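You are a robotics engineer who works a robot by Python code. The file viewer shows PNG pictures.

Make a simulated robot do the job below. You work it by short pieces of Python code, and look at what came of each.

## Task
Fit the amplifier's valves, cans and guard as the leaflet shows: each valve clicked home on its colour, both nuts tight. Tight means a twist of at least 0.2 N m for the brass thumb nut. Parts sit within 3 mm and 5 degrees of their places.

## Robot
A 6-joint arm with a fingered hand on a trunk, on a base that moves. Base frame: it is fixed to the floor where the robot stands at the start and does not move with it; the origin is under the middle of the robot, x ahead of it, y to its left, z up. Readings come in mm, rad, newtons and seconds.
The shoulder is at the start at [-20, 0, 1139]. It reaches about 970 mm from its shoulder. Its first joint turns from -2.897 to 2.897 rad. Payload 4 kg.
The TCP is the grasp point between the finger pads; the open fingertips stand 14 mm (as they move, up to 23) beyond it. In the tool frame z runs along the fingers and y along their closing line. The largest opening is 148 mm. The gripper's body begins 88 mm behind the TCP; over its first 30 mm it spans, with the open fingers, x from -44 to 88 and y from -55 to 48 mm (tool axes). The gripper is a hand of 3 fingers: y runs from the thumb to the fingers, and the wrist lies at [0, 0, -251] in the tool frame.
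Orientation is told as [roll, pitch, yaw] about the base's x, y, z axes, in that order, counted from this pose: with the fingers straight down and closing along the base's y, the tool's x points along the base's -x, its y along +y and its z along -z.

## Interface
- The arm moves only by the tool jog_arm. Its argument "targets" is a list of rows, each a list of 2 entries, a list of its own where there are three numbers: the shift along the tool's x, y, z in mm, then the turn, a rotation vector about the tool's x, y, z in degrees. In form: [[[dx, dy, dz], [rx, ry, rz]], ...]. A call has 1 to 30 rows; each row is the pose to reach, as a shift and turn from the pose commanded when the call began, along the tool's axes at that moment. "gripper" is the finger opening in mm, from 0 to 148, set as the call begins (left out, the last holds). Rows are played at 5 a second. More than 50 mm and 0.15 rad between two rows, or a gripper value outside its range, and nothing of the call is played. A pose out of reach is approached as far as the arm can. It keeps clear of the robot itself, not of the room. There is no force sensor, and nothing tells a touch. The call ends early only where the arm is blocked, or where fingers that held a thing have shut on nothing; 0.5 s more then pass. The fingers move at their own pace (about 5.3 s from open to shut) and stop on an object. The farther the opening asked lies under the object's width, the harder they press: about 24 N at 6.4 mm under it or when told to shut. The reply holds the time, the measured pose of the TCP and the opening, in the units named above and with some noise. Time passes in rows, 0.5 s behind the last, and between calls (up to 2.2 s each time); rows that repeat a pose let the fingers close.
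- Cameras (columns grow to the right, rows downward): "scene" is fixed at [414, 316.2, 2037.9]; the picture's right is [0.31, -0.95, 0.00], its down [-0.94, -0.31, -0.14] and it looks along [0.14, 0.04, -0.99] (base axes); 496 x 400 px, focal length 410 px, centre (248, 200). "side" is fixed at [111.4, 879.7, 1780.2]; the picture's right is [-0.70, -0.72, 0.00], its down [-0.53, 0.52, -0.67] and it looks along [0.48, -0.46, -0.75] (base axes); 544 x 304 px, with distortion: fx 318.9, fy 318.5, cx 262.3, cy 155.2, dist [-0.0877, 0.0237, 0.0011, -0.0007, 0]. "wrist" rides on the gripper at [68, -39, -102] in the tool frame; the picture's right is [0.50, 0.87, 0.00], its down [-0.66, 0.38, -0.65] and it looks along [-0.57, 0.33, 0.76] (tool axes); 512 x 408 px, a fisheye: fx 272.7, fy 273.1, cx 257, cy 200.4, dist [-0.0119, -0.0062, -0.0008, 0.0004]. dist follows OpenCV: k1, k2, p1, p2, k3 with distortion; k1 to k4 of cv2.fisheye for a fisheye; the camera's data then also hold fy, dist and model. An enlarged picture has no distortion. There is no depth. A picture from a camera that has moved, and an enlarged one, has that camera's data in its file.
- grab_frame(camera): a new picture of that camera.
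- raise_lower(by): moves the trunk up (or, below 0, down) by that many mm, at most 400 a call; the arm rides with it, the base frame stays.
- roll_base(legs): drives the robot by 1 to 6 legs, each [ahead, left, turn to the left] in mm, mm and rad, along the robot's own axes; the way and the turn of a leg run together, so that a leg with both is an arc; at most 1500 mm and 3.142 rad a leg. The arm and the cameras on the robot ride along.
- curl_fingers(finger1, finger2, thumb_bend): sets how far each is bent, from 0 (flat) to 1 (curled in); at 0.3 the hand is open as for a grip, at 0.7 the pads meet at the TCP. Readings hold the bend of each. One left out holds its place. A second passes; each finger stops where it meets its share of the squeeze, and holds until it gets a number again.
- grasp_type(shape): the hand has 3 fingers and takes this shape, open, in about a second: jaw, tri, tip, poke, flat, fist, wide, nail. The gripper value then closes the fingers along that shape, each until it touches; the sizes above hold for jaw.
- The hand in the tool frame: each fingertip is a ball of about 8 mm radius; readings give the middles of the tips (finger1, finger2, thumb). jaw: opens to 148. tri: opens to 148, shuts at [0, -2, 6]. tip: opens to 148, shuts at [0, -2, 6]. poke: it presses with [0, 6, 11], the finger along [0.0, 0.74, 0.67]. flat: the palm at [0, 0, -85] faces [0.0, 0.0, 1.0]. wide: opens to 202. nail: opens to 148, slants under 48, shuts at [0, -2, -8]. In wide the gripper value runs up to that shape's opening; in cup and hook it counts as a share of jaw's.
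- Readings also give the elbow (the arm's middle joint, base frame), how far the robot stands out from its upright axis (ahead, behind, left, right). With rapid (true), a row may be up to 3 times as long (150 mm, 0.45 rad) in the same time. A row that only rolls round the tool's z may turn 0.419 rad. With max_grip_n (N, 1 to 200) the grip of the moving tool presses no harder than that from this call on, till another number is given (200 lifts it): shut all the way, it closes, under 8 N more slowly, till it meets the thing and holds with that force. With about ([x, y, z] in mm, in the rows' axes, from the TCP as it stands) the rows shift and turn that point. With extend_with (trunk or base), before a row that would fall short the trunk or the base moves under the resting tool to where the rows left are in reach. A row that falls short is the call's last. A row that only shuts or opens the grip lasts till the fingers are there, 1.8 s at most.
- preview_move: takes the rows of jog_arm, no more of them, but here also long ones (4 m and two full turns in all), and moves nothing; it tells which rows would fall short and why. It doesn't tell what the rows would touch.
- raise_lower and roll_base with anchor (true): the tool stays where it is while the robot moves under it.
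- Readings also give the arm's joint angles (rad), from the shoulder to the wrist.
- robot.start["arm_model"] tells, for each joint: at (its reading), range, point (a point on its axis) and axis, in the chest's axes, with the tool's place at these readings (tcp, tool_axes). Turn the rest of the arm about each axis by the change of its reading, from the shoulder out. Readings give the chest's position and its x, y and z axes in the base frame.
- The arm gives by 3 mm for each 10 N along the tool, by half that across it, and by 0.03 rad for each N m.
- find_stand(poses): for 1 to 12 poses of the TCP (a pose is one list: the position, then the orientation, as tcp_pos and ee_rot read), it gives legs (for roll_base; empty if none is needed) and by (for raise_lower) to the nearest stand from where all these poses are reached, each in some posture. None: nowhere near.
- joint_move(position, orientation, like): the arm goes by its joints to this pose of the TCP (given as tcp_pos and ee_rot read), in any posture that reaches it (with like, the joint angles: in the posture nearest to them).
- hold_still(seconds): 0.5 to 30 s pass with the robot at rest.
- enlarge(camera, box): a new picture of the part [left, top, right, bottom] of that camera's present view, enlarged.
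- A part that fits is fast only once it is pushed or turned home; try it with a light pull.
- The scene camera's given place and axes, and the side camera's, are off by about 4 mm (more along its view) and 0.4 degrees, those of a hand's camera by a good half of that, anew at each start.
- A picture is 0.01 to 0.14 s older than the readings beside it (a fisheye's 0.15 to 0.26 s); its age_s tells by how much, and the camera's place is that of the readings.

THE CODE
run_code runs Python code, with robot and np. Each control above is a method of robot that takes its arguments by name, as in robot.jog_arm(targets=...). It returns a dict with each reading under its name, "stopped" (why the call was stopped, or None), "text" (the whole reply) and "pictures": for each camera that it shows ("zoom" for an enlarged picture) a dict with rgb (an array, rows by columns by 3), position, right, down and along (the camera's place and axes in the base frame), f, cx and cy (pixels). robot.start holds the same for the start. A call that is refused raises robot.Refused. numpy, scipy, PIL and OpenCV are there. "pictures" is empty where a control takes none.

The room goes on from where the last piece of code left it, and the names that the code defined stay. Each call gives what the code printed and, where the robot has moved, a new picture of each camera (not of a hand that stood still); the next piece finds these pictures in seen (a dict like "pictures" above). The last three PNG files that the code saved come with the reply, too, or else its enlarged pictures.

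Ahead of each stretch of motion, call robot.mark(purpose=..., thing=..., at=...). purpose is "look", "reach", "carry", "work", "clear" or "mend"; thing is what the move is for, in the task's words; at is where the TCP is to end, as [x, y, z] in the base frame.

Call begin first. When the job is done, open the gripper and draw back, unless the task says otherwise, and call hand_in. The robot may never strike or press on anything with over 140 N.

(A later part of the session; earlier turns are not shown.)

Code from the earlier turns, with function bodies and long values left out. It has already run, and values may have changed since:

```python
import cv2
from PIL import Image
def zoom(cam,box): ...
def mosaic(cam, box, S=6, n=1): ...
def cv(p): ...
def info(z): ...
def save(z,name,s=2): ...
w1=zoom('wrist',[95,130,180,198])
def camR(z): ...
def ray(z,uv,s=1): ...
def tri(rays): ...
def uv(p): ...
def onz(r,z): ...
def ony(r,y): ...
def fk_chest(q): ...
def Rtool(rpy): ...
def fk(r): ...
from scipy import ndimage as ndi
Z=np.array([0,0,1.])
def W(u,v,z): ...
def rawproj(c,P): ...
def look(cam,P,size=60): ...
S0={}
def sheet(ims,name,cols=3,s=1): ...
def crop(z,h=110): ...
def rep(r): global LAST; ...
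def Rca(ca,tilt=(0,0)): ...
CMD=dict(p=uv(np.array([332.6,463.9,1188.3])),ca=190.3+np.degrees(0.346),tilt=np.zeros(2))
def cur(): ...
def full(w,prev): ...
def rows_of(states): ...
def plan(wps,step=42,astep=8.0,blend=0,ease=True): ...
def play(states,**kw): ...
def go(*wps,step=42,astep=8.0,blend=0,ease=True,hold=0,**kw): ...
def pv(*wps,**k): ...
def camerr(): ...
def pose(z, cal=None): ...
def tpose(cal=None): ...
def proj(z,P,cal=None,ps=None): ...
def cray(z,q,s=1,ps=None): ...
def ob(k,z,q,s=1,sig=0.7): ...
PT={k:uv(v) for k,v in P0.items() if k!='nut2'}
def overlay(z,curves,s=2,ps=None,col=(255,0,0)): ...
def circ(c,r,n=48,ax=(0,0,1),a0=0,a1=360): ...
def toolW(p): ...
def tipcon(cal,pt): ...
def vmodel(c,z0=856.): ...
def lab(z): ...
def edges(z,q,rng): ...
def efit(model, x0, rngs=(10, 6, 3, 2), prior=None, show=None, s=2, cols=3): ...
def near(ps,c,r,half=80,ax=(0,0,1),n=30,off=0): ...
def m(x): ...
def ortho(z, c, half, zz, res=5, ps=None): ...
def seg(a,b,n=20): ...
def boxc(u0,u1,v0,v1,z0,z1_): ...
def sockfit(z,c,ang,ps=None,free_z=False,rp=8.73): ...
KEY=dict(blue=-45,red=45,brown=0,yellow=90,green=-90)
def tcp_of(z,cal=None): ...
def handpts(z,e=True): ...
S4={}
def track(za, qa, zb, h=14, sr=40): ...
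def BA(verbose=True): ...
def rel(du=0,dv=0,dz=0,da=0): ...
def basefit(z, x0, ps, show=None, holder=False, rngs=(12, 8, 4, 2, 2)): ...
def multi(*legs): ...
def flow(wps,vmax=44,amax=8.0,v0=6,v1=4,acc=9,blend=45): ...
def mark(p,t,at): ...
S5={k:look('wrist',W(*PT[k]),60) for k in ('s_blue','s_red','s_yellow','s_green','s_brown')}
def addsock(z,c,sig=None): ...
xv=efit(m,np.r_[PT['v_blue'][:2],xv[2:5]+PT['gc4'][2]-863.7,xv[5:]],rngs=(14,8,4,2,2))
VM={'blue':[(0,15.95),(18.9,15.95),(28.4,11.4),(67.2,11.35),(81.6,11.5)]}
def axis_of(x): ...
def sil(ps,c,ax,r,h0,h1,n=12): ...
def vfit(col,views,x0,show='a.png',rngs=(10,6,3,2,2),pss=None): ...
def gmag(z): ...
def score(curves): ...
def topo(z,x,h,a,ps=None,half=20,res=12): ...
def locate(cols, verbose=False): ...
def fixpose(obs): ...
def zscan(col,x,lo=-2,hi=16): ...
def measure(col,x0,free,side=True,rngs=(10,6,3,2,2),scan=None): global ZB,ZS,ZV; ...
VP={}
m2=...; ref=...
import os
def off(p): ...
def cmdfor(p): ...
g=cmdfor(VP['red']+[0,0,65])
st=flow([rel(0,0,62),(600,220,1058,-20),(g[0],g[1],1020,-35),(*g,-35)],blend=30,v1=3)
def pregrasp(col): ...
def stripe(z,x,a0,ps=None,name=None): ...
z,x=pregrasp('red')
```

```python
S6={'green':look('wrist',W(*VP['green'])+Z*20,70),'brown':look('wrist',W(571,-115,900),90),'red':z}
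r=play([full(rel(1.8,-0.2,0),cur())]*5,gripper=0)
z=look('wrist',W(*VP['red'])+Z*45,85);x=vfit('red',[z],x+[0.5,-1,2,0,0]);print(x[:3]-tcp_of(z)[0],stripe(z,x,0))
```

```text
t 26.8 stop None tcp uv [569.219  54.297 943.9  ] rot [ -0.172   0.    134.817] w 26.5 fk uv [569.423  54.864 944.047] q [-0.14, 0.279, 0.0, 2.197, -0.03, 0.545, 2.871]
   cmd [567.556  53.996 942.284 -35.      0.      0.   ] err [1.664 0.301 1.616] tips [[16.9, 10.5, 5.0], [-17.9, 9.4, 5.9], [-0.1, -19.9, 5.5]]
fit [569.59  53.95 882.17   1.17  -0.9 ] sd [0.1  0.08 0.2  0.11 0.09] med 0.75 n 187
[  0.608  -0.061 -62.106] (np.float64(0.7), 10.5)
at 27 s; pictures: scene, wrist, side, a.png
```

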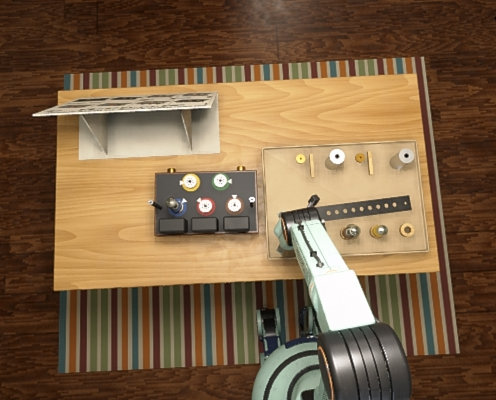

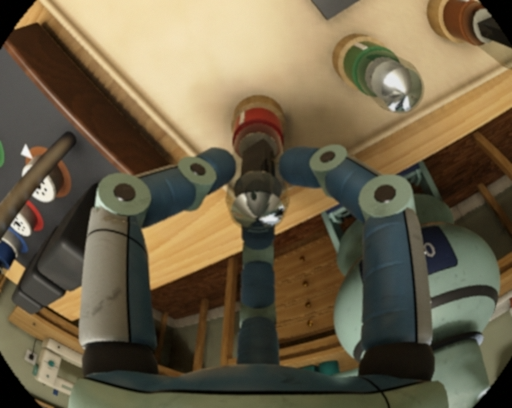

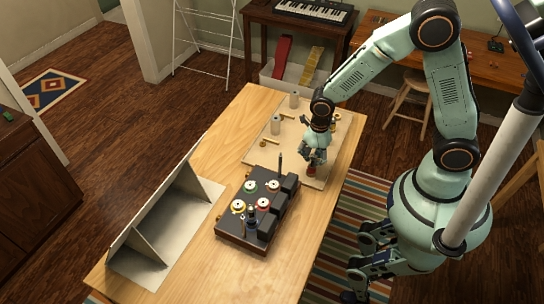

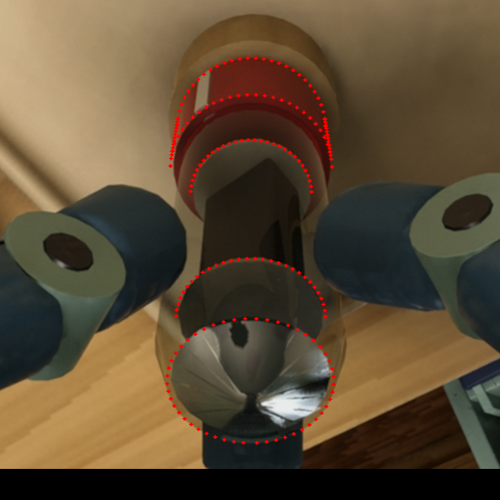

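```python
def findheld(col,dz0=-66,lo=-14,hi=8):
    zv=look('wrist',toolW([0,0,-dz0-VM[col][-1][0]*.55]),VM[col][-1][0]*.45+45);ps=pose(zv);tp=tcp_of(zv)[0];best=[]
    for dz in np.arange(dz0+lo,dz0+hi,1.):
        for a in np.arange(-3.5,3.6,.7):
            for b in np.arange(-3.5,3.6,.7):
                best.append((score([(zv,near(ps,tp+[a,b,dz+h],r,85 if i<4 else 175),ps) for i,(h,r) in enumerate(VM[col])]),a,b,dz))
    return np.r_[tp+max(best)[1:],0,0]
g=cmdfor(PT['s_red']+[1.2,0.3,91]);mark('carry','red valve',g-[0,0,25])
st=flow([rel(0,0,120),(585,150,1078,-15),(600,225,1078,0),(g[0],g[1],1072,9),(*g,9)],blend=30,v0=4,v1=3)
print(np.array(st)[:,:4].round(0))
r=play(st)
FREE=['yellow','green','brown']
def measure(col,x0,free,side=True,rngs=(6,4,3,2,2),scan=None,dz0=-66):
    locate(free)
    if x0 is None: x0=findheld(col,dz0)
    if scan: x0=zscan(col,x0,*scan)
    zv=look('wrist',W(*x0[:2],x0[2]+VM[col][-1][0]*.55),VM[col][-1][0]*.45+40);zs=look('side',W(*x0[:2],x0[2]+40),130);zb=look('wrist',W(*x0[:2],x0[2]+15),55)
    x=vfit(col,[zv]+([zs] if side else []),x0,rngs=rngs)
    x1=vfit(col,[zv],x,None,rngs=(4,2,2));tp=tcp_of(zv)[0];a=stripe(zb,x1,KEY[col])
    print('vs socket',x[:3]-PT['s_'+col],x1[:3]-PT['s_'+col],'stripe',a,'tcp',tp,'tcp-cmd',tp-CMD['p'],'valve-tcp',x1[:3]-tp)
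    global ZV,ZS,ZB;ZV,ZS,ZB=zv,zs,zb
    im=np.array(Image.open('a.png'));sheet([im[:,:500],im[:,-500:],topo(zb,x1,18.3,KEY[col])],'a.png',3)
    return x
x=measure('red',None,FREE)
```

```text
[[ 568.   54.  946.  -35.]
 [ 568.   54.  958.  -35.]
 [ 568.   54.  979.  -35.]
 [ 568.   54. 1009.  -35.]
 [ 568.   56. 1045.  -35.]
 [ 572.   77. 1066.  -30.]
 [ 578.  113. 1072.  -23.]
 [ 585.  150. 1077.  -15.]
 [ 592.  187. 1078.   -8.]
 [ 604.  224. 1077.   -1.]
 [ 629.  255. 1075.    5.]
 [ 649.  275. 1064.    8.]
 [ 654.  280. 1042.    9.]
 [ 654.  280. 1023.    9.]
 [ 654.  280. 1014.    9.]
 [ 654.  280. 1011.    9.]]
t 30.5 stop None tcp uv [ 653.667  280.361 1010.6  ] rot [ -0.057   0.229 178.877] w 26.3 fk uv [ 655.026  279.89  1011.03 ] q [-0.548, 0.503, 0.0, 1.567, -0.079, 0.969, 2.527]
   cmd [ 654.029  280.261 1011.137    9.       0.       0.   ] err [-0.362  0.1   -0.537] tips [[16.9, 10.5, 5.0], [-17.3, 9.4, 4.7], [0.3, -19.3, 5.0]]
located by ['s_yellow', 's_green', 's_brown'] [ 0.33 -0.75  0.53 -0.03 -0.   -0.  ] 0.58
fit [653.75 279.9  945.52  -0.12   0.5 ] sd [0.04 0.04 0.05 0.04 0.04] med 0.5 n 385
fit [653.67 279.84 945.35  -0.17   0.53] sd [0.07 0.04 0.15 0.07 0.04] med 0.3 n 192
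vs socket [-0.638 -0.516 25.882] [-0.724 -0.574 25.717] stripe (np.float64(45.7), 12.5) tcp [ 654.634  280.689 1011.478] tcp-cmd [0.605 0.428 0.341] valve-tcp [ -0.967  -0.852 -66.124]
at 30 s; pictures: scene, wrist, side, a.png
```

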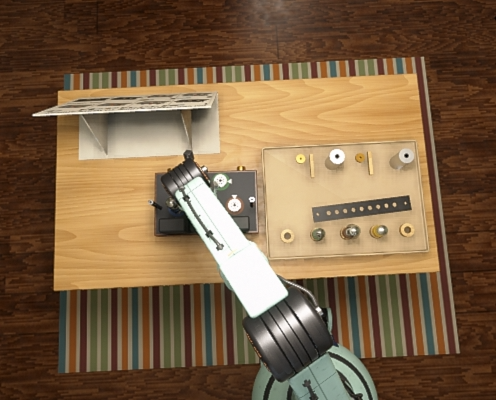

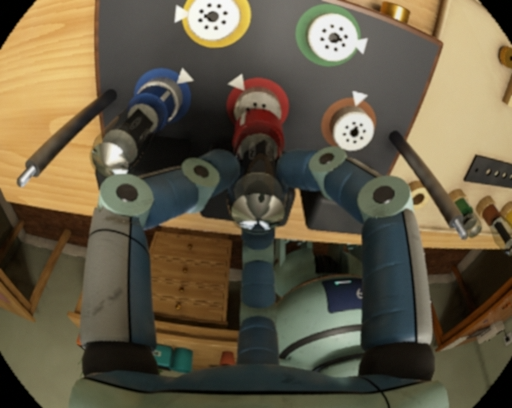

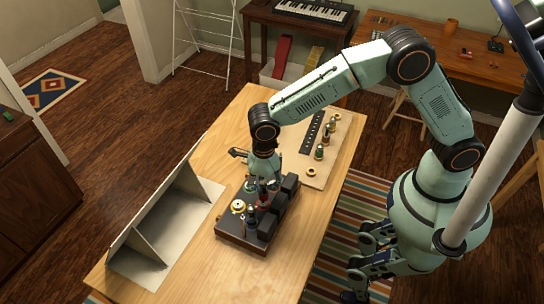

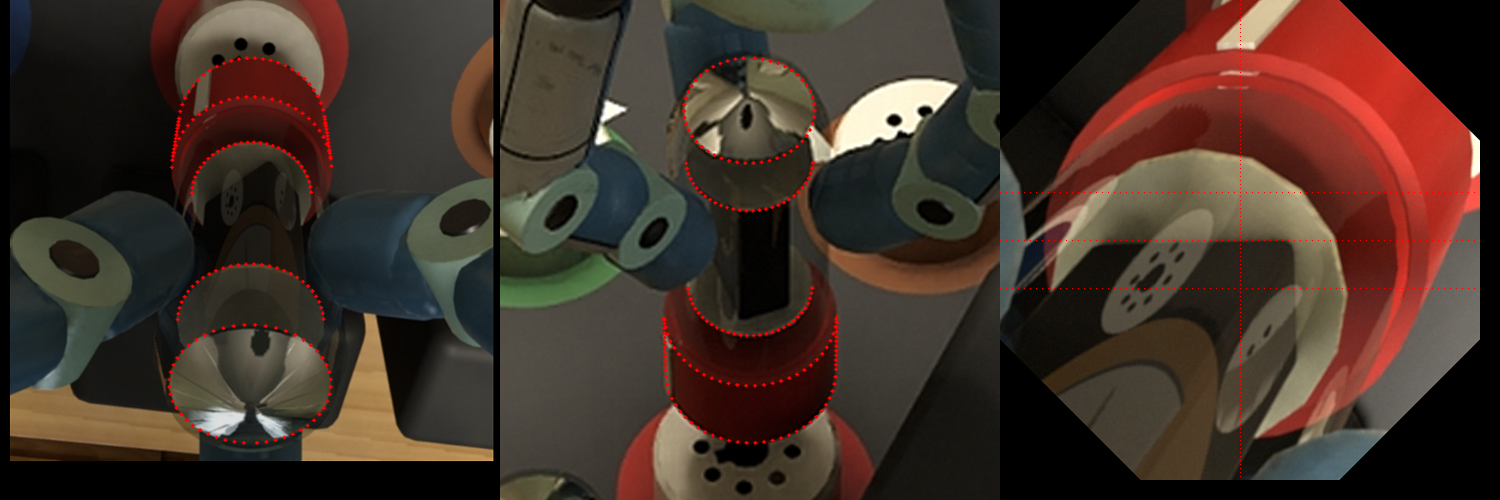

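```python
def insert(col,x,da,press=5.5,dt=(0,0)):
    d=x[:3]-PT['s_'+col];tip=d[:2]-axis_of(x)[:2]*9;s=cur()
    top=s+[-tip[0],-tip[1],-(d[2]-17.5),da,*dt]
    n=max(2,int(np.ceil((d[2]-17.5)/4.)));st=[]
    for i in range(1,n+1):
        a=s+(top-s)*min(1,i/(n-.999));a[2]=s[2]+(top[2]-s[2])*i/n;st.append(a)
    D=16.3+press;st+=[top-[0,0,h,0,0,0] for h in np.linspace(0,D,8)[1:]]
    mark('work',col+' valve',st[-1]);return play(st)
r=insert('red',x,-0.7)
x=measure('red',np.r_[PT['s_red'],0,0],FREE,scan=(-2,16))
```

```text
t 33.0 stop None tcp uv [654.429 281.894 985.1  ] rot [ -0.229   0.344 178.419] w 26.5 fk uv [653.831 280.959 986.357] q [-0.546, 0.539, 0.0, 1.585, -0.082, 0.913, 2.539]
   cmd [654.648 280.855 980.955   8.3     0.      0.   ] err [-0.22   1.039  4.145] tips [[16.9, 10.5, 5.0], [-16.3, 11.5, 5.3], [0.3, -19.3, 5.0]]
located by ['s_yellow', 's_green', 's_brown'] [-0.6  -0.49 -0.84 -0.    0.   -0.04] 0.64
fit [654.49 280.45 920.93  -0.06   0.05] sd [0.04 0.03 0.05 0.04 0.04] med 0.49 n 383
fit [654.37 280.45 920.62  -0.13   0.03] sd [0.07 0.04 0.16 0.07 0.04] med 0.31 n 193
vs socket [0.102 0.038 1.293] [-0.019  0.036  0.98 ] stripe (np.float64(45.35), 12.0) tcp [655.5   281.209 986.125] tcp-cmd [0.852 0.354 5.169] valve-tcp [ -1.127  -0.762 -65.508]
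at 33 s; pictures: scene, wrist, side, a.png
```

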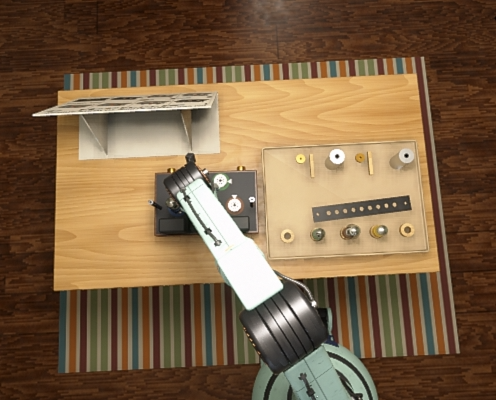

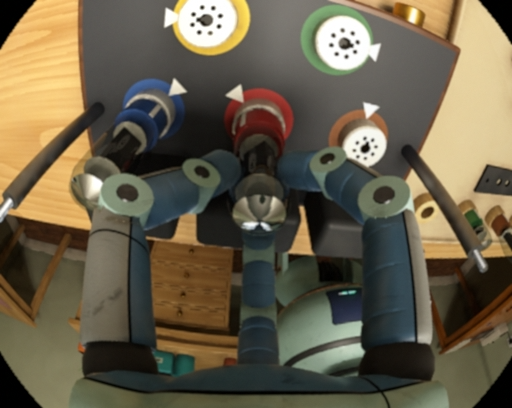

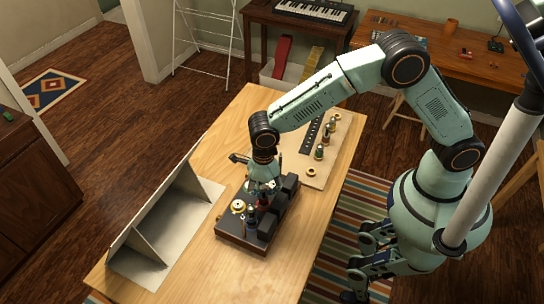

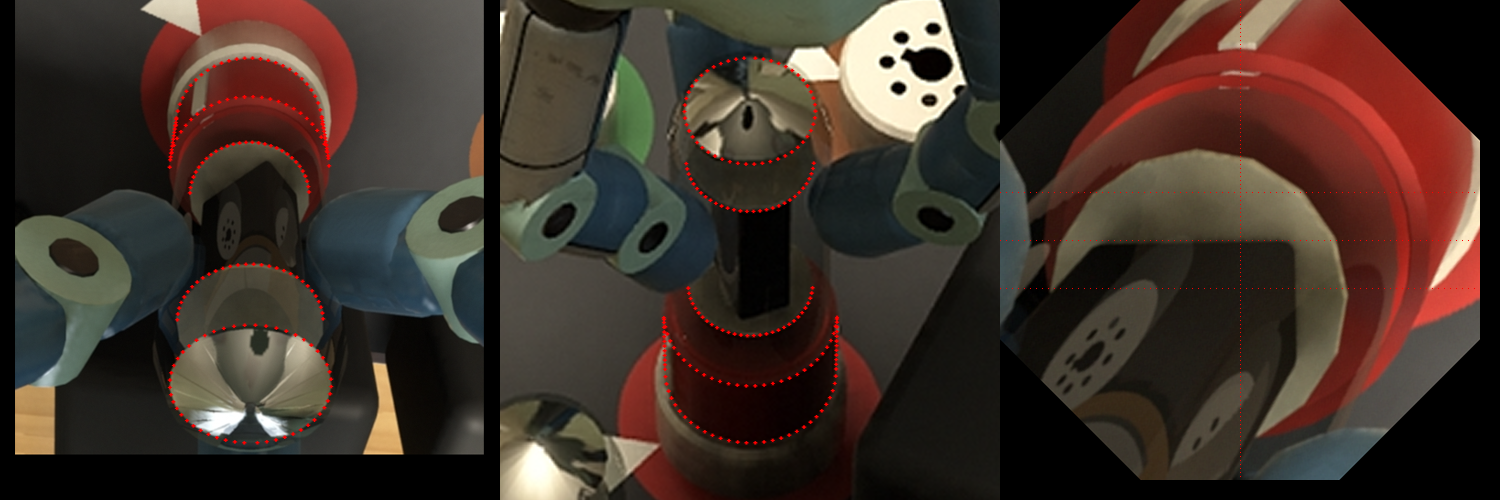

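```python
r=go(rel(0,0,8),step=3,ease=False)
x=measure('red',x,FREE,scan=(-3,5))
col='brown';k='v_brown';views=[S0[k,'side'],S0[k,'scene']];pss=[pose(z) for z in views]
y=efit(m,np.r_[571.2,-115,ref],prior=lambda x:(x[2:]-ref)/.02,rngs=(4,3,2));VP[col]=np.r_[y[:2],y[3]]
xm=efit(m2,[28.4,11.4,67.2,11.35,81.6,11.5],prior=lambda x:(x[1::2]-11.4)/.2,rngs=(4,3,2));VM['brown']=VM['blue']
prof=[(21,14.5),(50,21),(80,14.5),(88,9)]
cs=[circ(VP[col]+[0,0,h],r) for h,r in prof]
sheet([overlay(S0[k,'side'],cs,4)[150:1050,750:1450],overlay(S0[k,'scene'],cs,4)[350:1250,650:1350]],'b.png',2)
```

```text
t 33.8 stop None tcp uv [654.294 281.518 986.9  ] rot [  0.115   0.115 178.362] w 26.5 fk uv [654.9   280.132 985.943] q [-0.546, 0.538, 0.0, 1.583, -0.082, 0.922, 2.538]
   cmd [654.648 280.855 988.955   8.3     0.      0.   ] err [-0.354  0.663 -2.055] tips [[16.9, 10.5, 5.0], [-17.1, 9.8, 5.2], [0.3, -19.3, 5.0]]
located by ['s_yellow', 's_green', 's_brown'] [-0.01  0.04 -0.62  0.05 -0.05  0.01] 0.54
fit [654.37 280.43 920.76   0.01   0.09] sd [0.04 0.03 0.05 0.04 0.04] med 0.48 n 379
fit [654.39 280.46 920.73  -0.     0.1 ] sd [0.07 0.04 0.16 0.07 0.04] med 0.29 n 193
vs socket [-0.025  0.021  1.126] [0.    0.046 1.09 ] stripe (np.float64(45.7), 11.5) tcp [655.552 281.081 986.775] tcp-cmd [ 0.904  0.226 -2.181] valve-tcp [ -1.16   -0.624 -66.048]
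fit [ 572.3  -115.19  860.88  876.82  895.97   19.16   15.91] sd [0.04 0.05 0.02 0.12 0.02 0.05 0.02] med 0.51 n 240
fit [28.56 11.4  66.76 10.39 83.78 11.35] sd [0.16 0.06 0.4  0.11 0.16 0.08] med 0.53 n 157
at 34 s; pictures: scene, wrist, side, a.png, b.png
```

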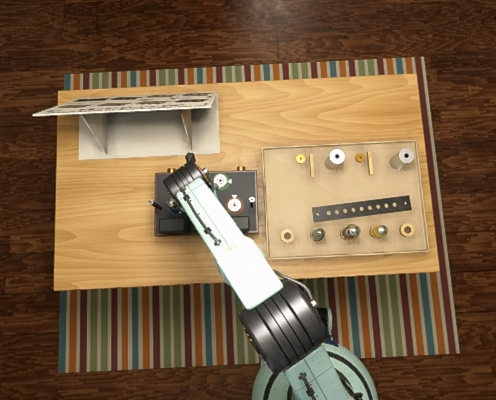

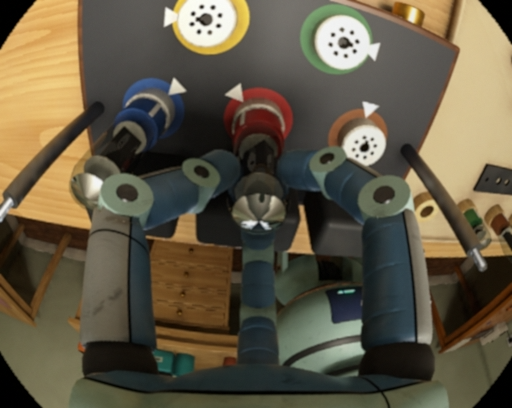

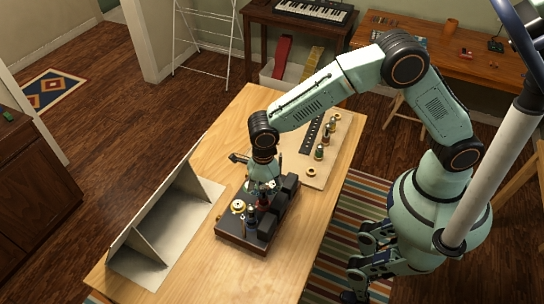

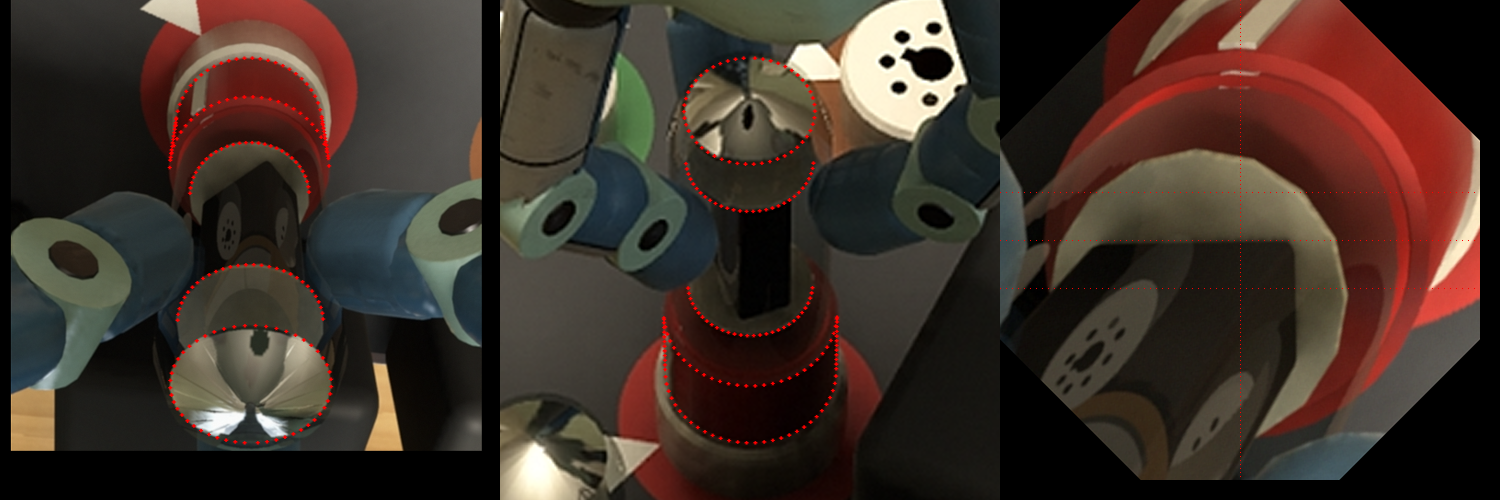

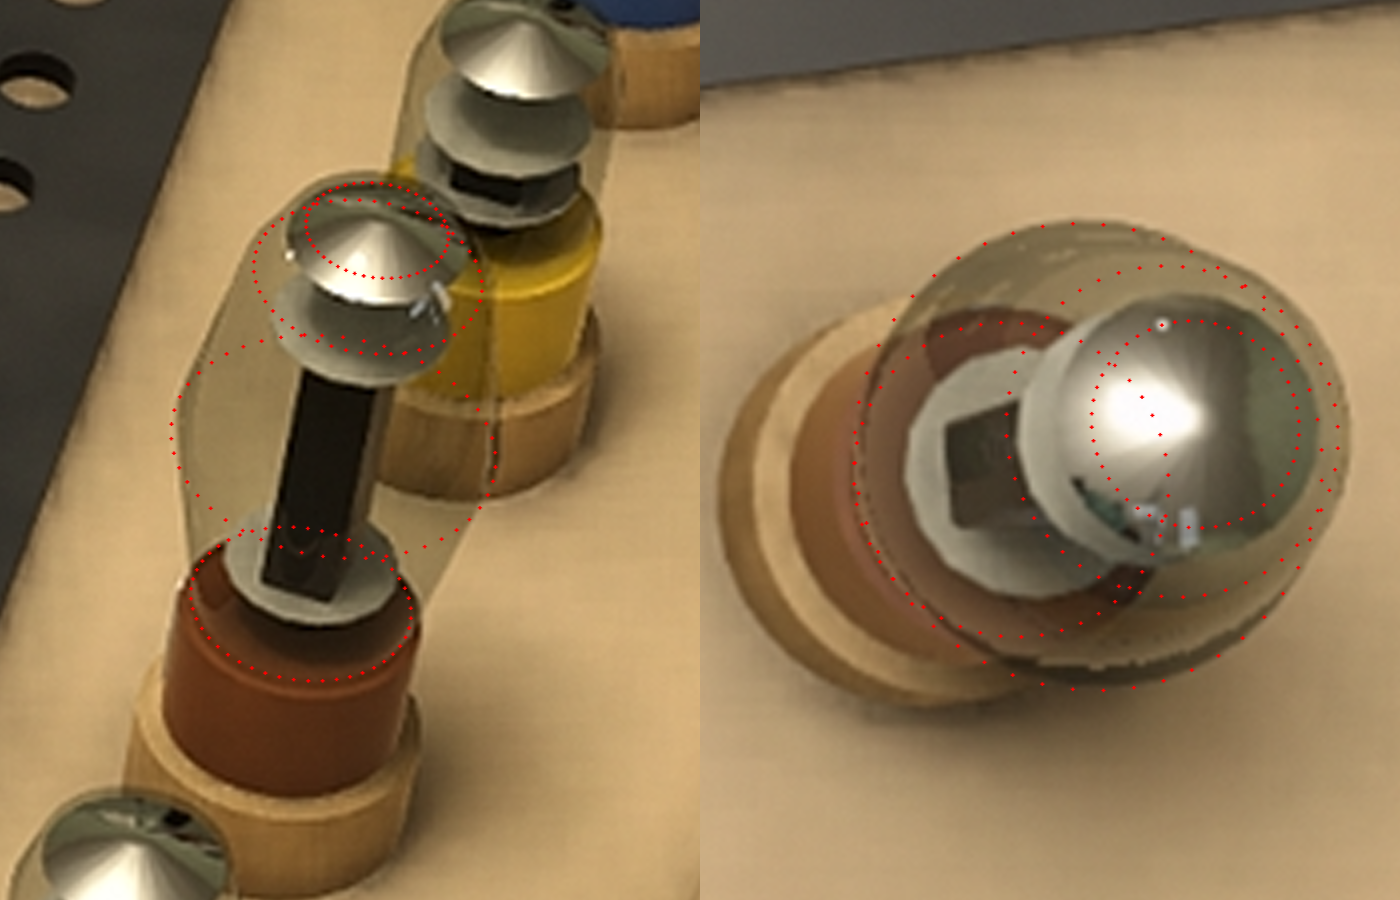

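```python
def rawray(q):
    c=robot.start['pictures']['wrist'];K=np.array([[c['f'],0,c['cx']],[0,c['fy'],c['cy']],[0,0,1]])
    x=cv2.fisheye.undistortPoints(np.float64([[q]]),K,c['dist'])[0,0];p,R=tpose();d=R@np.r_[x,1];return p,d/np.linalg.norm(d)
for nm,qs in {26:[(201,172),(125,193)],46:[(177,161),(107,189)],69:[(156,153),(87,188)],148:[(90,126),(76,189)]}.items():
    o=[]
    for q,w_ in zip(qs,(8.5,9.5)):
        p,d=rawray(q);P_=p+d*(w_-p[0])/d[0];o.append((round(-P_[1],1),round(P_[2],1)))
    print(nm,o)
zt=look('side',W(610,200,950),130);zt2=look('scene',W(610,200,950),130);zt3=look('wrist',W(615,215,960),90)
bx=boxc(585.5,622.5,161,230,905,966)
sheet([overlay(zt,bx,2)[:,250:850],overlay(S0['s_brown','scene'],bx,2)[300:800,250:850],overlay(zt3,bx,1)],'a.png',3)
```

```text
26 [(np.float64(30.0), np.float64(-17.8)), (np.float64(51.1), np.float64(-44.1))]
46 [(np.float64(40.1), np.float64(-17.5)), (np.float64(56.6), np.float64(-45.6))]
69 [(np.float64(48.6), np.float64(-18.3)), (np.float64(62.2), np.float64(-48.5))]
148 [(np.float64(77.1), np.float64(-19.4)), (np.float64(64.9), np.float64(-50.6))]
at 34 s; pictures: a.png
```

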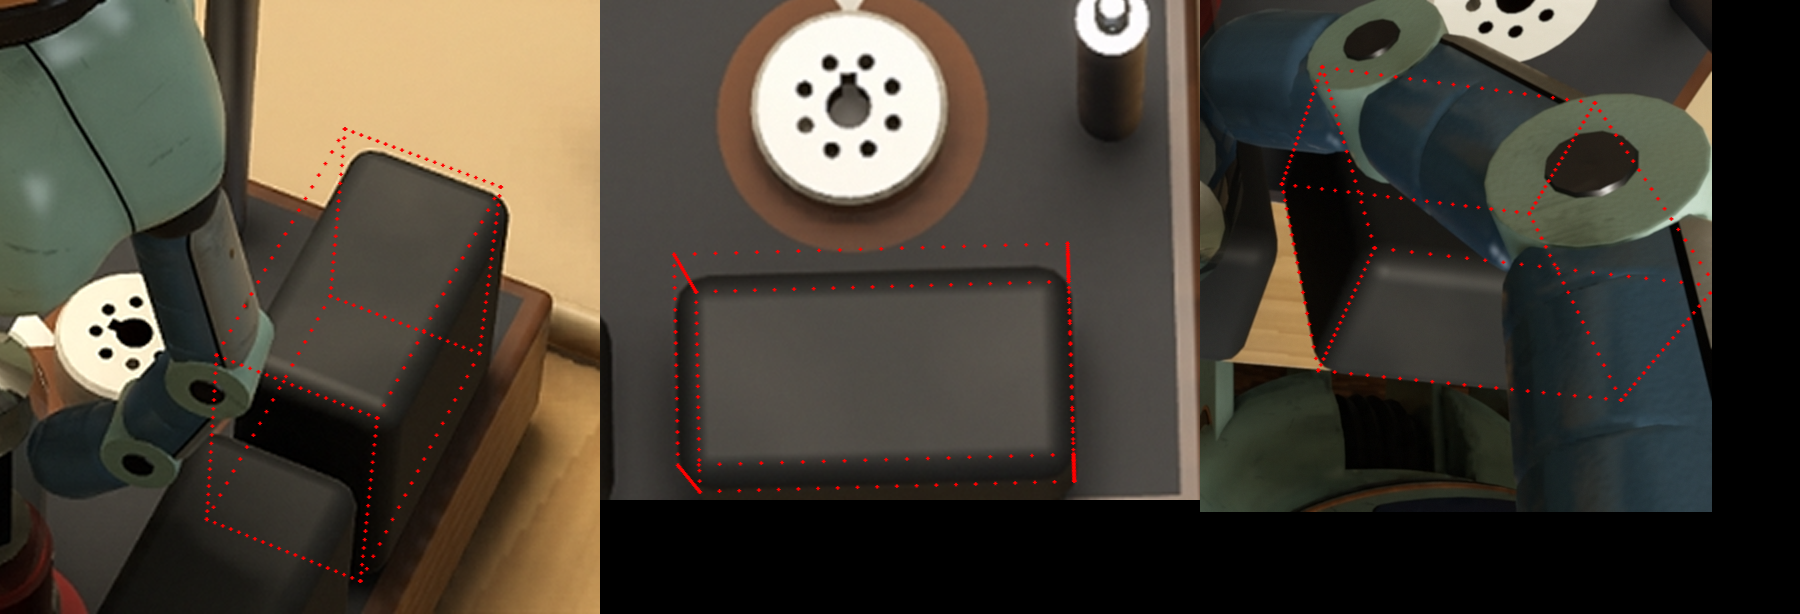

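```python
def off(p): return np.array([np.interp(p[1],[-286,55,280,400],[3.3,.75,-.5,-.8]),np.interp(p[1],[-286,55,280],[0,.5,0]),0.4])
mark('clear','red valve',cur())
r=play([full(rel(0,0,-2.4),cur())]*2,gripper=58)
g=cmdfor(VP['brown']+[0,0,64.5]);mark('reach','brown valve',g)
st=flow([rel(0,0,68),(595,170,1056,9),(g[0],g[1],1015,10),(*g,10)],blend=30,v1=3)
r=play(st)
z,x=pregrasp('brown');S6['brown2']=z
save(look('wrist',W(*VP['brown'])+Z*45,85),'b.png',1.5)
```

```text
t 34.7 stop None tcp uv [655.331 282.634 987.6  ] rot [  0.      0.229 178.362] w 49.2 fk uv [655.158 282.334 987.306] q [-0.548, 0.538, 0.0, 1.58, -0.08, 0.922, 2.541]
   cmd [654.648 280.855 986.555   8.3     0.      0.   ] err [0.682 1.779 1.045] tips [[28.2, 16.1, 5.6], [-27.7, 16.5, 5.8], [0.0, -31.0, 5.3]]
t 38.7 stop None tcp uv [ 570.536 -115.272  941.5  ] rot [ -0.172  -0.172 179.851] w 58.0 fk uv [ 571.637 -115.291  941.223] q [0.298, 0.318, 0.0, 2.143, 0.072, 0.572, 1.564]
   cmd [ 570.276 -115.444  940.916   10.       0.       0.   ] err [0.26  0.172 0.584] tips [[32.1, 19.7, 6.0], [-31.9, 17.6, 5.9], [-0.1, -37.0, 6.1]]
fit [ 571.79 -116.47  874.43] sd [0.22 0.05 0.67] med 0.39 n 121
fit [ 572.21 -116.43  875.47   -0.26    0.16] sd [0.16 0.05 0.49 0.15 0.07] med 0.26 n 127
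valve-tcp [  0.346  -0.346 -67.158] stripe (np.float64(1.55), 11.6)
at 39 s; pictures: scene, wrist, side, a.png, b.png
```

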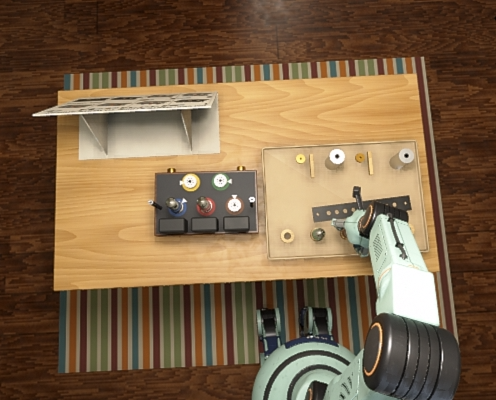

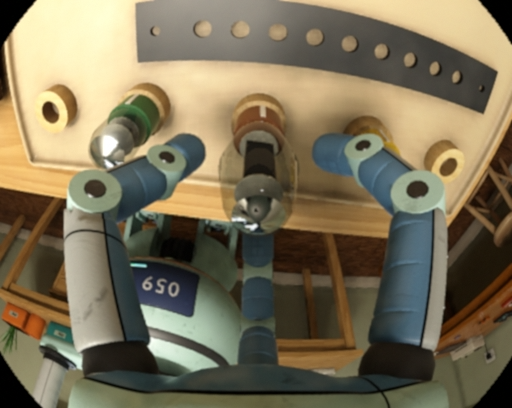

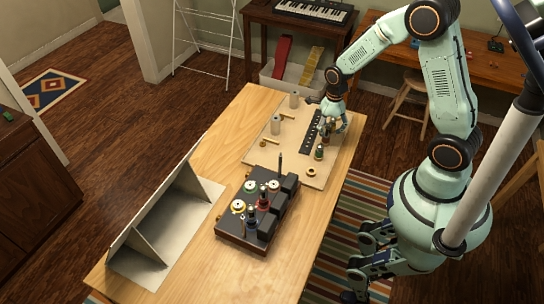

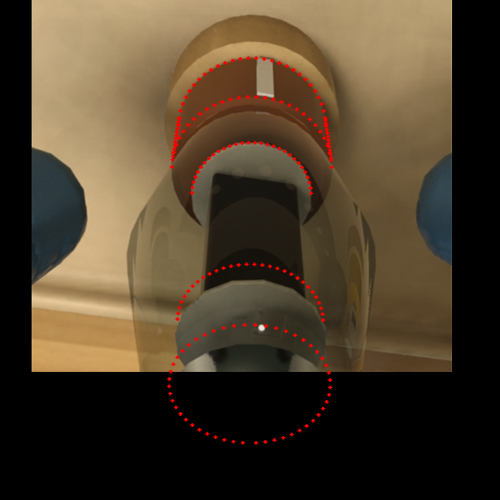

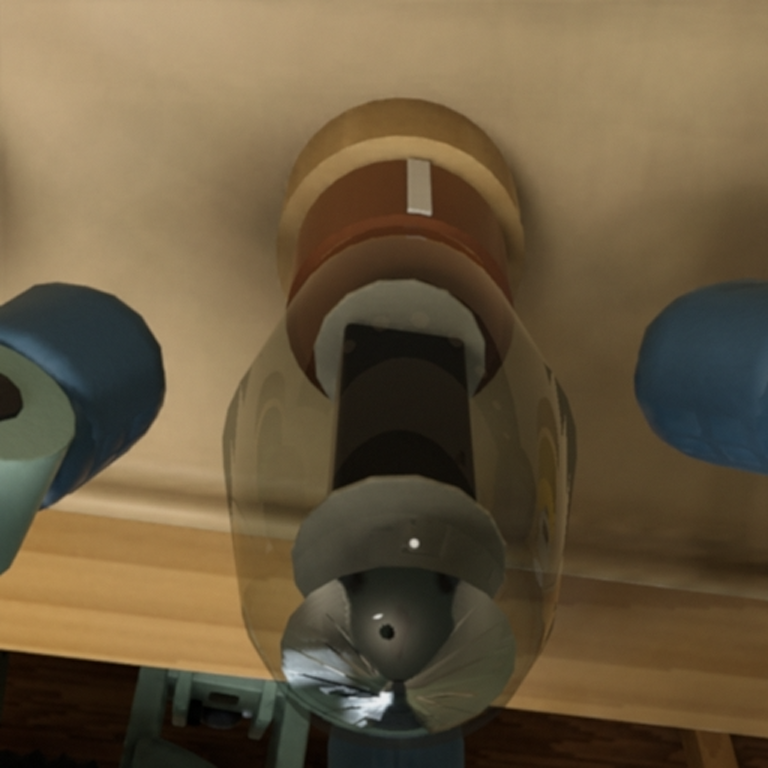

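```python
z=look('wrist',W(*VP['brown'])+Z*45,85);views=[z];pss=[pose(z)]
y=[572.0,-116.4,0,875.2]
xm=efit(m2,[28.4,11.4,71.2,11.35,85.6,11.5],prior=lambda x:(x[1::2]-11.4)/.1,rngs=(6,4,3,2))
VM['brown']=VM['blue'][:3]+[(71.2,11.35),(85.6,11.5)]
S6['gL']=look('wrist',W(630,-37,863),60);S6['gR']=look('wrist',W(654,-292,863),60);S6['gM']=look('wrist',W(641,-164,863),70)
r=play([full(rel(1.4,-0.15,-1),cur())]*5,gripper=0)
x=findheld('brown',-65);z=look('wrist',W(*VP['brown'])+Z*45,85);x=vfit('brown',[z],x,rngs=(6,4,3,2,2));print(x[:3]-tcp_of(z)[0],stripe(z,x,0))
```

```text
fit [28.5  11.42 71.6  11.38 86.06 11.45] sd [0.25 0.08 0.16 0.07 0.17 0.11] med 0.29 n 93
t 40.2 stop None tcp uv [ 572.076 -115.717  940.6  ] rot [ -0.172  -0.057 179.851] w 36.3 fk uv [ 571.779 -115.385  940.127] q [0.298, 0.321, 0.0, 2.142, 0.072, 0.571, 1.564]
   cmd [ 571.676 -115.594  939.916   10.       0.       0.   ] err [ 0.4   -0.123  0.684] tips [[22.4, 13.1, 4.8], [-22.4, 13.5, 5.3], [0.4, -22.6, 4.7]]
fit [ 571.73 -116.27  876.55   -0.4    -0.84] sd [0.08 0.05 0.22 0.09 0.05] med 0.31 n 192
[ -1.324  -0.693 -64.521] (np.float64(1.5), 11.5)
at 40 s; pictures: scene, wrist, side, a.png
```

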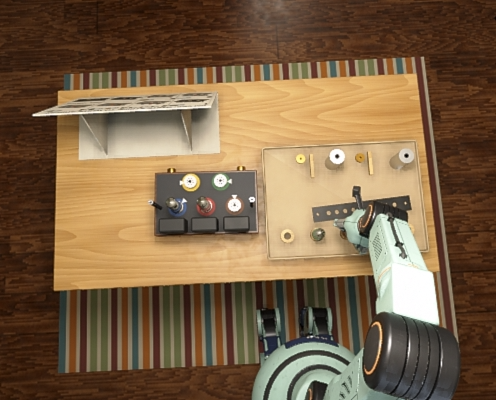

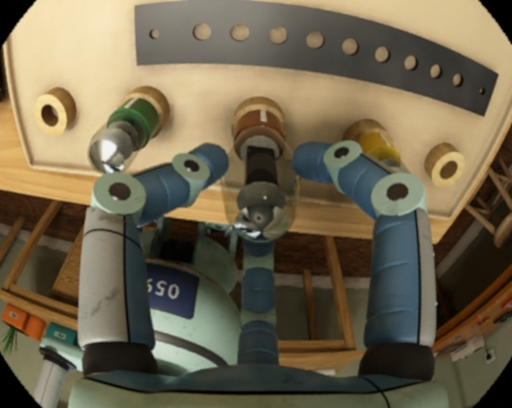

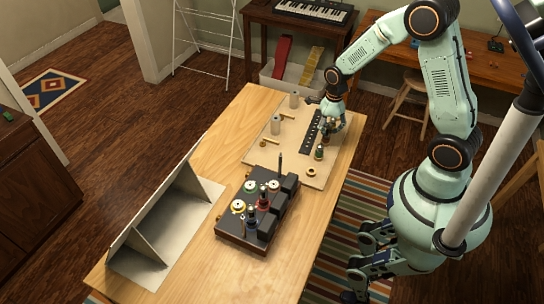

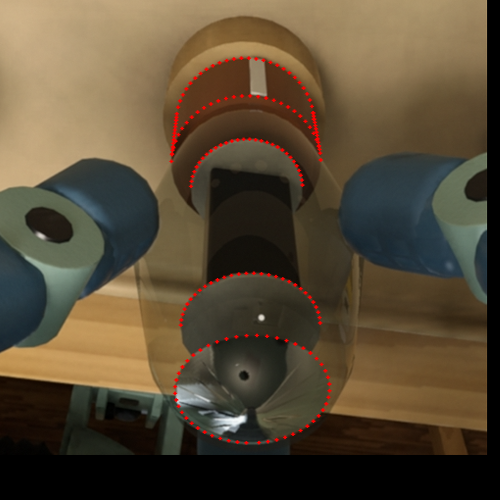

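```python
g=cmdfor(PT['s_brown']+[0,0.4,88]);mark('carry','brown valve',g-[0,0,22])
st=flow([rel(0,0,105),(580,0,1076,10),(600,185,1078,9),(g[0],g[1],1072,8.5),(*g,8.5)],blend=25,v0=4,v1=3)
print(np.array(st)[:,:4].round(0))
r=play(st)
FREE=['yellow','green']
x=measure('brown',None,FREE)
```

```text
[[ 572. -116.  944.   10.]
 [ 572. -116.  956.   10.]
 [ 572. -116.  977.   10.]
 [ 572. -116. 1006.   10.]
 [ 572. -110. 1039.   10.]
 [ 574.  -77. 1055.   10.]
 [ 577.  -37. 1066.   10.]
 [ 581.    4. 1075.   10.]
 [ 585.   45. 1076.   10.]
 [ 589.   86. 1077.   10.]
 [ 594.  128. 1077.    9.]
 [ 599.  168. 1078.    9.]
 [ 624.  192. 1075.    9.]
 [ 650.  199. 1063.    9.]
 [ 654.  201. 1038.    8.]
 [ 654.  201. 1019.    8.]
 [ 654.  201. 1010.    8.]
 [ 654.  201. 1007.    8.]]
t 44.2 stop None tcp uv [ 656.012  201.771 1007.4  ] rot [ -0.057   0.057 178.304] w 35.8 fk uv [ 656.069  201.204 1007.349] q [-0.41, 0.421, 0.0, 1.71, -0.059, 0.902, 2.391]
   cmd [ 654.452  200.638 1007.25     8.5      0.       0.   ] err [1.56  1.133 0.15 ] tips [[20.7, 13.2, 5.8], [-22.4, 13.5, 5.3], [0.4, -22.6, 4.7]]
located by ['s_yellow', 's_green'] [ 1.9   0.31  2.06  0.06 -0.05  0.06] 1.59
fit [655.02 201.06 944.56  -0.7   -0.75] sd [0.04 0.05 0.05 0.05 0.05] med 0.52 n 379
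fit [655.57 201.1  945.79  -0.49  -0.72] sd [0.08 0.04 0.18 0.08 0.04] med 0.31 n 193
vs socket [ 0.624  0.649 24.907] [ 1.176  0.689 26.142] stripe (np.float64(-0.15), 11.2) tcp [ 657.117  202.166 1009.254] tcp-cmd [2.665 1.528 2.004] valve-tcp [ -1.55   -1.063 -63.462]
at 44 s; pictures: scene, wrist, side, a.png
```

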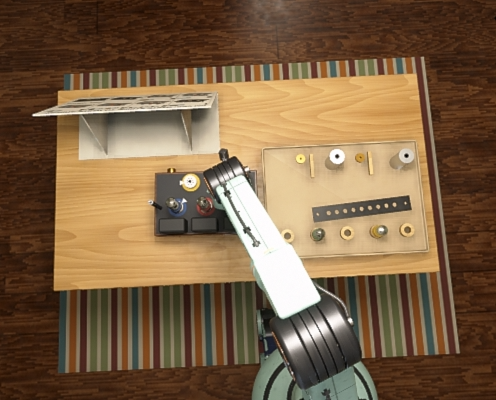

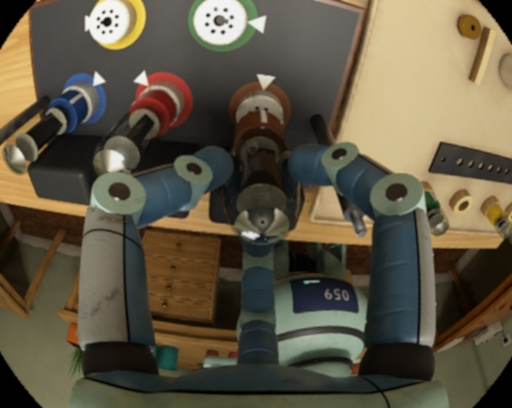

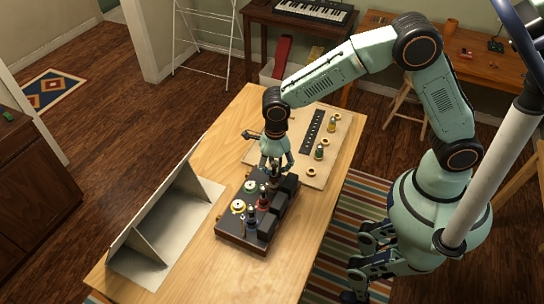

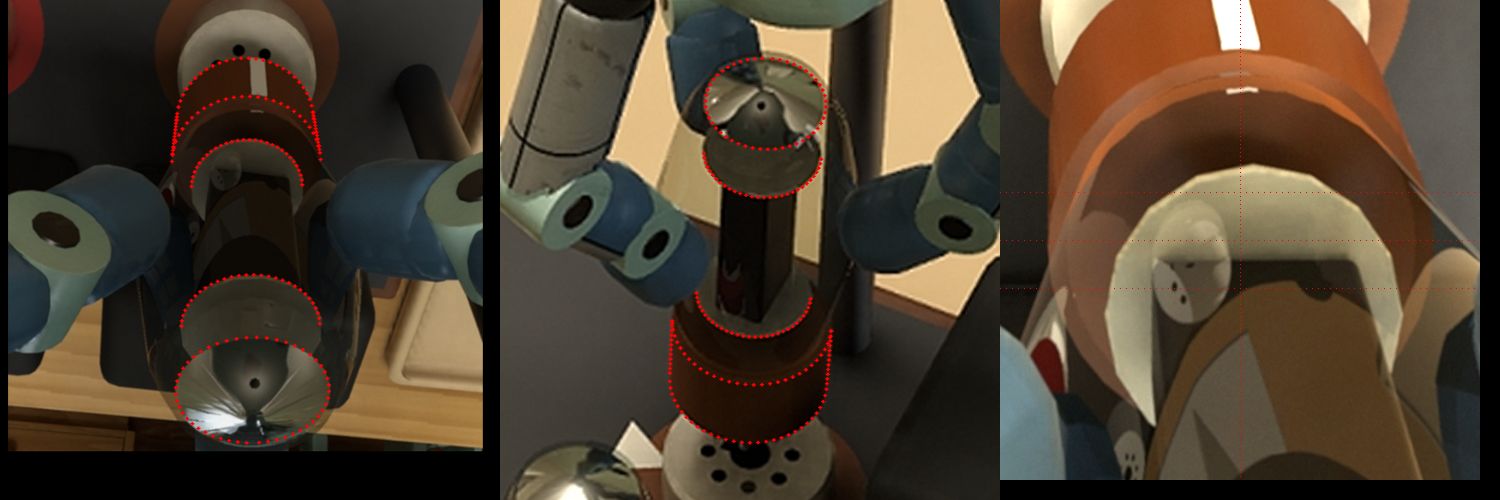

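```python
zz=S5['s_red'];ps=pose(zz);c=PT['s_red'];zq=S0['s_yellow','side'];c2=PT['s_yellow'];zr=S5['s_blue']
def ms(x):
    o=[]
    for z_,c_ in((zz,c),(zq,c2),(zr,PT['s_blue'])):
        p_=pose(z_);o+=[(z_,near(p_,c_,x[0],75),p_),(z_,near(p_,c_+[0,0,x[2]],x[1],75),p_),(z_,near(p_,c_+[0,0,x[4]],x[3],90),p_)]
    return o
SK=efit(ms,[16.5,17.5,-1,25,-15.5],rngs=(6,4,3,2),show='a.png')
def sockcheck(col,show=None):
    c_=PT['s_'+col];z_=look('wrist',W(*c_),60);p_=pose(z_)
    def mm(x): return [(z_,near(p_,c_+x,SK[0],60),p_),(z_,near(p_,c_+x+[0,0,SK[2]],SK[1],80),p_),(z_,near(p_,c_+x+[0,0,SK[4]],SK[3],100),p_)]
    return efit(mm,[0,0,0],rngs=(5,3,2),show=show,prior=lambda x:x[2:]/.01)
sockcheck('brown','b.png')
print(vfit('brown',[ZS],x,None,rngs=(3,2,2))[:3]-PT['s_brown'])
```

```text
fit [ 16.77  18.03  -1.39  25.13 -15.36] sd [0.02 0.04 0.14 0.03 0.12] med 0.17 n 259
fit [ 0.01  0.03 -0.  ] sd [0.02 0.03 0.01] med 0.21 n 77
fit [655.29 200.08 943.    -0.4   -0.84] sd [0.5  1.12 1.68 0.07 0.14] med 0.48 n 188
[ 0.894 -0.332 23.354]
at 44 s; pictures: a.png, b.png
```

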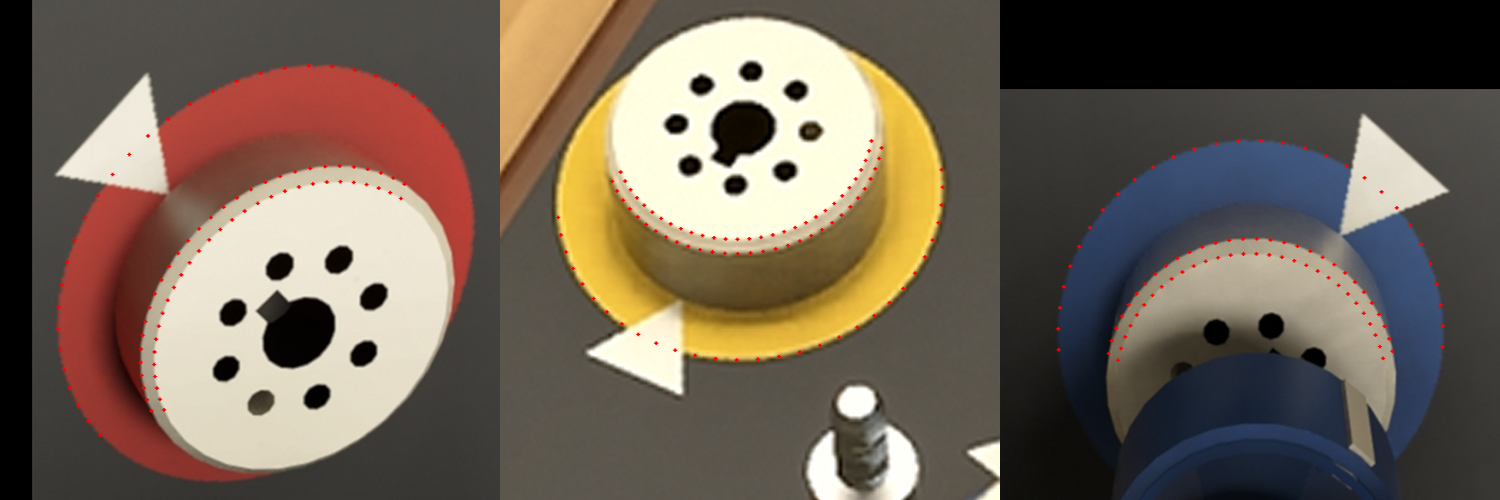

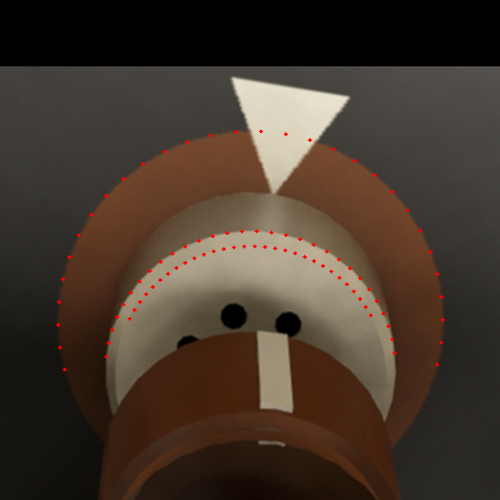

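```python
s=cur();r=go((s[0]+0.5,s[1]+0.7,s[2]-7.5,s[3],-0.74,0.55),step=7)
x=measure('brown',None,FREE,dz0=-63)
```

```text
t 45.0 stop None tcp uv [ 655.071  202.108 1000.6  ] rot [  1.031  -0.115 178.362] w 35.8 fk uv [655.522 201.143 999.968] q [-0.415, 0.44, 0.0, 1.702, -0.073, 0.908, 2.407]
   cmd [654.952 201.338 999.75    8.5    -0.74    0.55 ] err [0.119 0.77  0.85 ] tips [[20.7, 13.2, 5.8], [-22.4, 13.5, 5.3], [0.4, -22.6, 4.7]]
located by ['s_yellow', 's_green'] [ 0.37  1.41  2.05  0.08 -0.01  0.02] 1.58
fit [654.17 200.33 938.83  -0.2    0.26] sd [0.04 0.04 0.05 0.04 0.04] med 0.49 n 383
fit [654.62 200.42 939.94   0.07   0.29] sd [0.08 0.05 0.2  0.08 0.04] med 0.37 n 194
vs socket [-0.225 -0.089 19.18 ] [ 0.233  0.003 20.285] stripe (np.float64(0.0), 11.1) tcp [ 656.69   202.599 1003.166] tcp-cmd [1.738 1.261 3.416] valve-tcp [ -2.065  -2.182 -63.23 ]
at 45 s; pictures: scene, wrist, side, a.png
```

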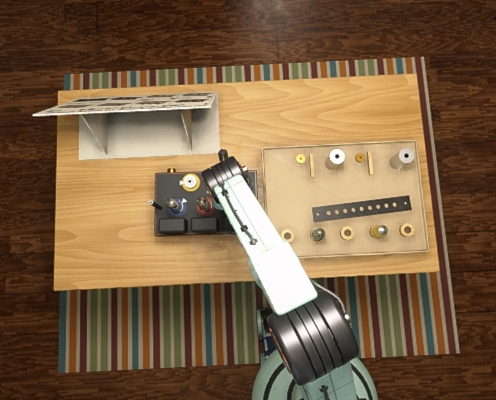

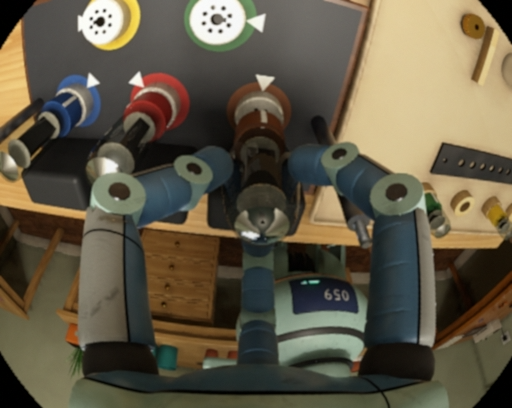

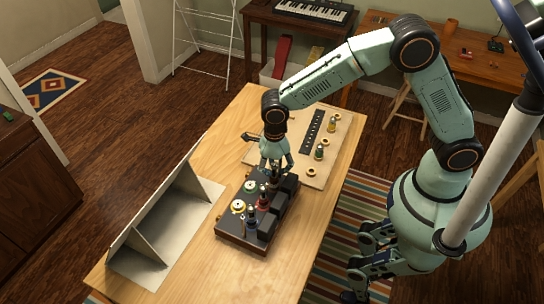

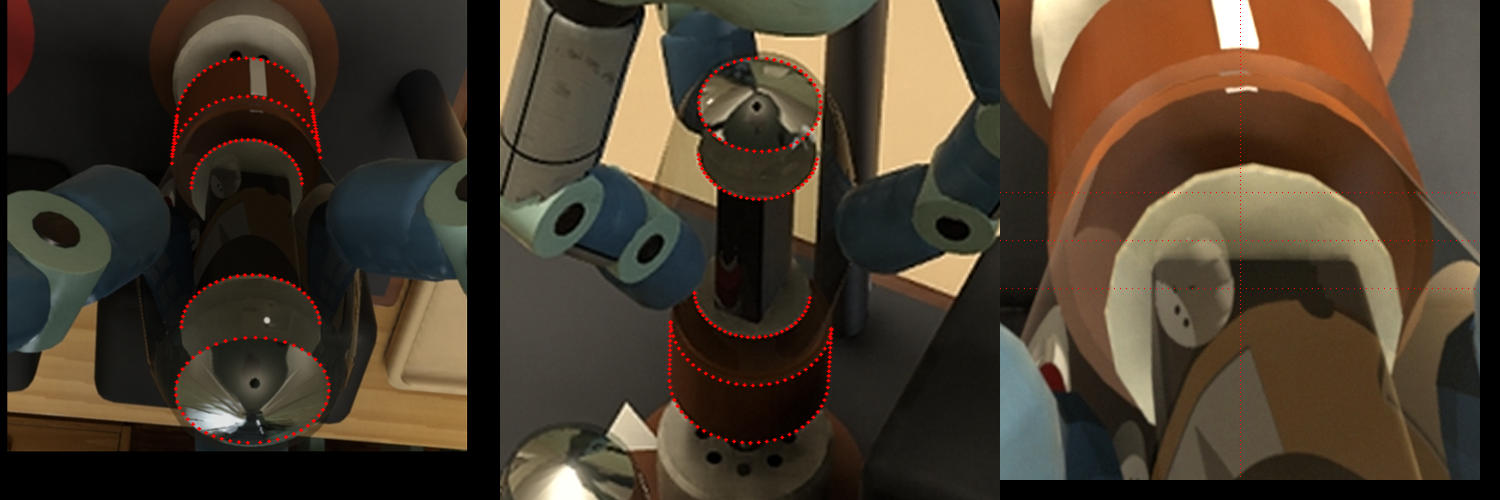

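```python
mark('work','brown valve',rel(0,0,-18))
r=go(rel(0.1,0.05,-23),step=3,ease=False)
x=measure('brown',np.r_[PT['s_brown'],0,0],FREE,scan=(-2,16))
```

```text
t 46.9 stop None tcp uv [655.023 201.382 983.8  ] rot [  0.859   0.    178.247] w 36.2 fk uv [655.471 202.039 983.752] q [-0.414, 0.468, 0.0, 1.714, -0.075, 0.864, 2.409]
   cmd [655.052 201.388 976.75    8.5    -0.74    0.55 ] err [-0.029 -0.006  7.05 ] tips [[21.9, 12.3, 4.7], [-22.4, 13.5, 5.3], [0.4, -22.6, 4.7]]
located by ['s_yellow', 's_green'] [-1.01  0.43 -0.55  0.    0.02  0.08] 0.78
fit [654.41 200.42 920.96   0.01   0.04] sd [0.04 0.04 0.04 0.04 0.03] med 0.49 n 383
fit [654.51 200.47 921.15   0.06   0.04] sd [0.09 0.04 0.24 0.09 0.04] med 0.35 n 194
vs socket [0.02  0.004 1.313] [0.12  0.053 1.502] stripe (np.float64(-0.2), 11.1) tcp [656.584 202.348 983.717] tcp-cmd [1.532 0.96  6.967] valve-tcp [ -2.072  -1.881 -62.565]
at 47 s; pictures: scene, wrist, side, a.png
```

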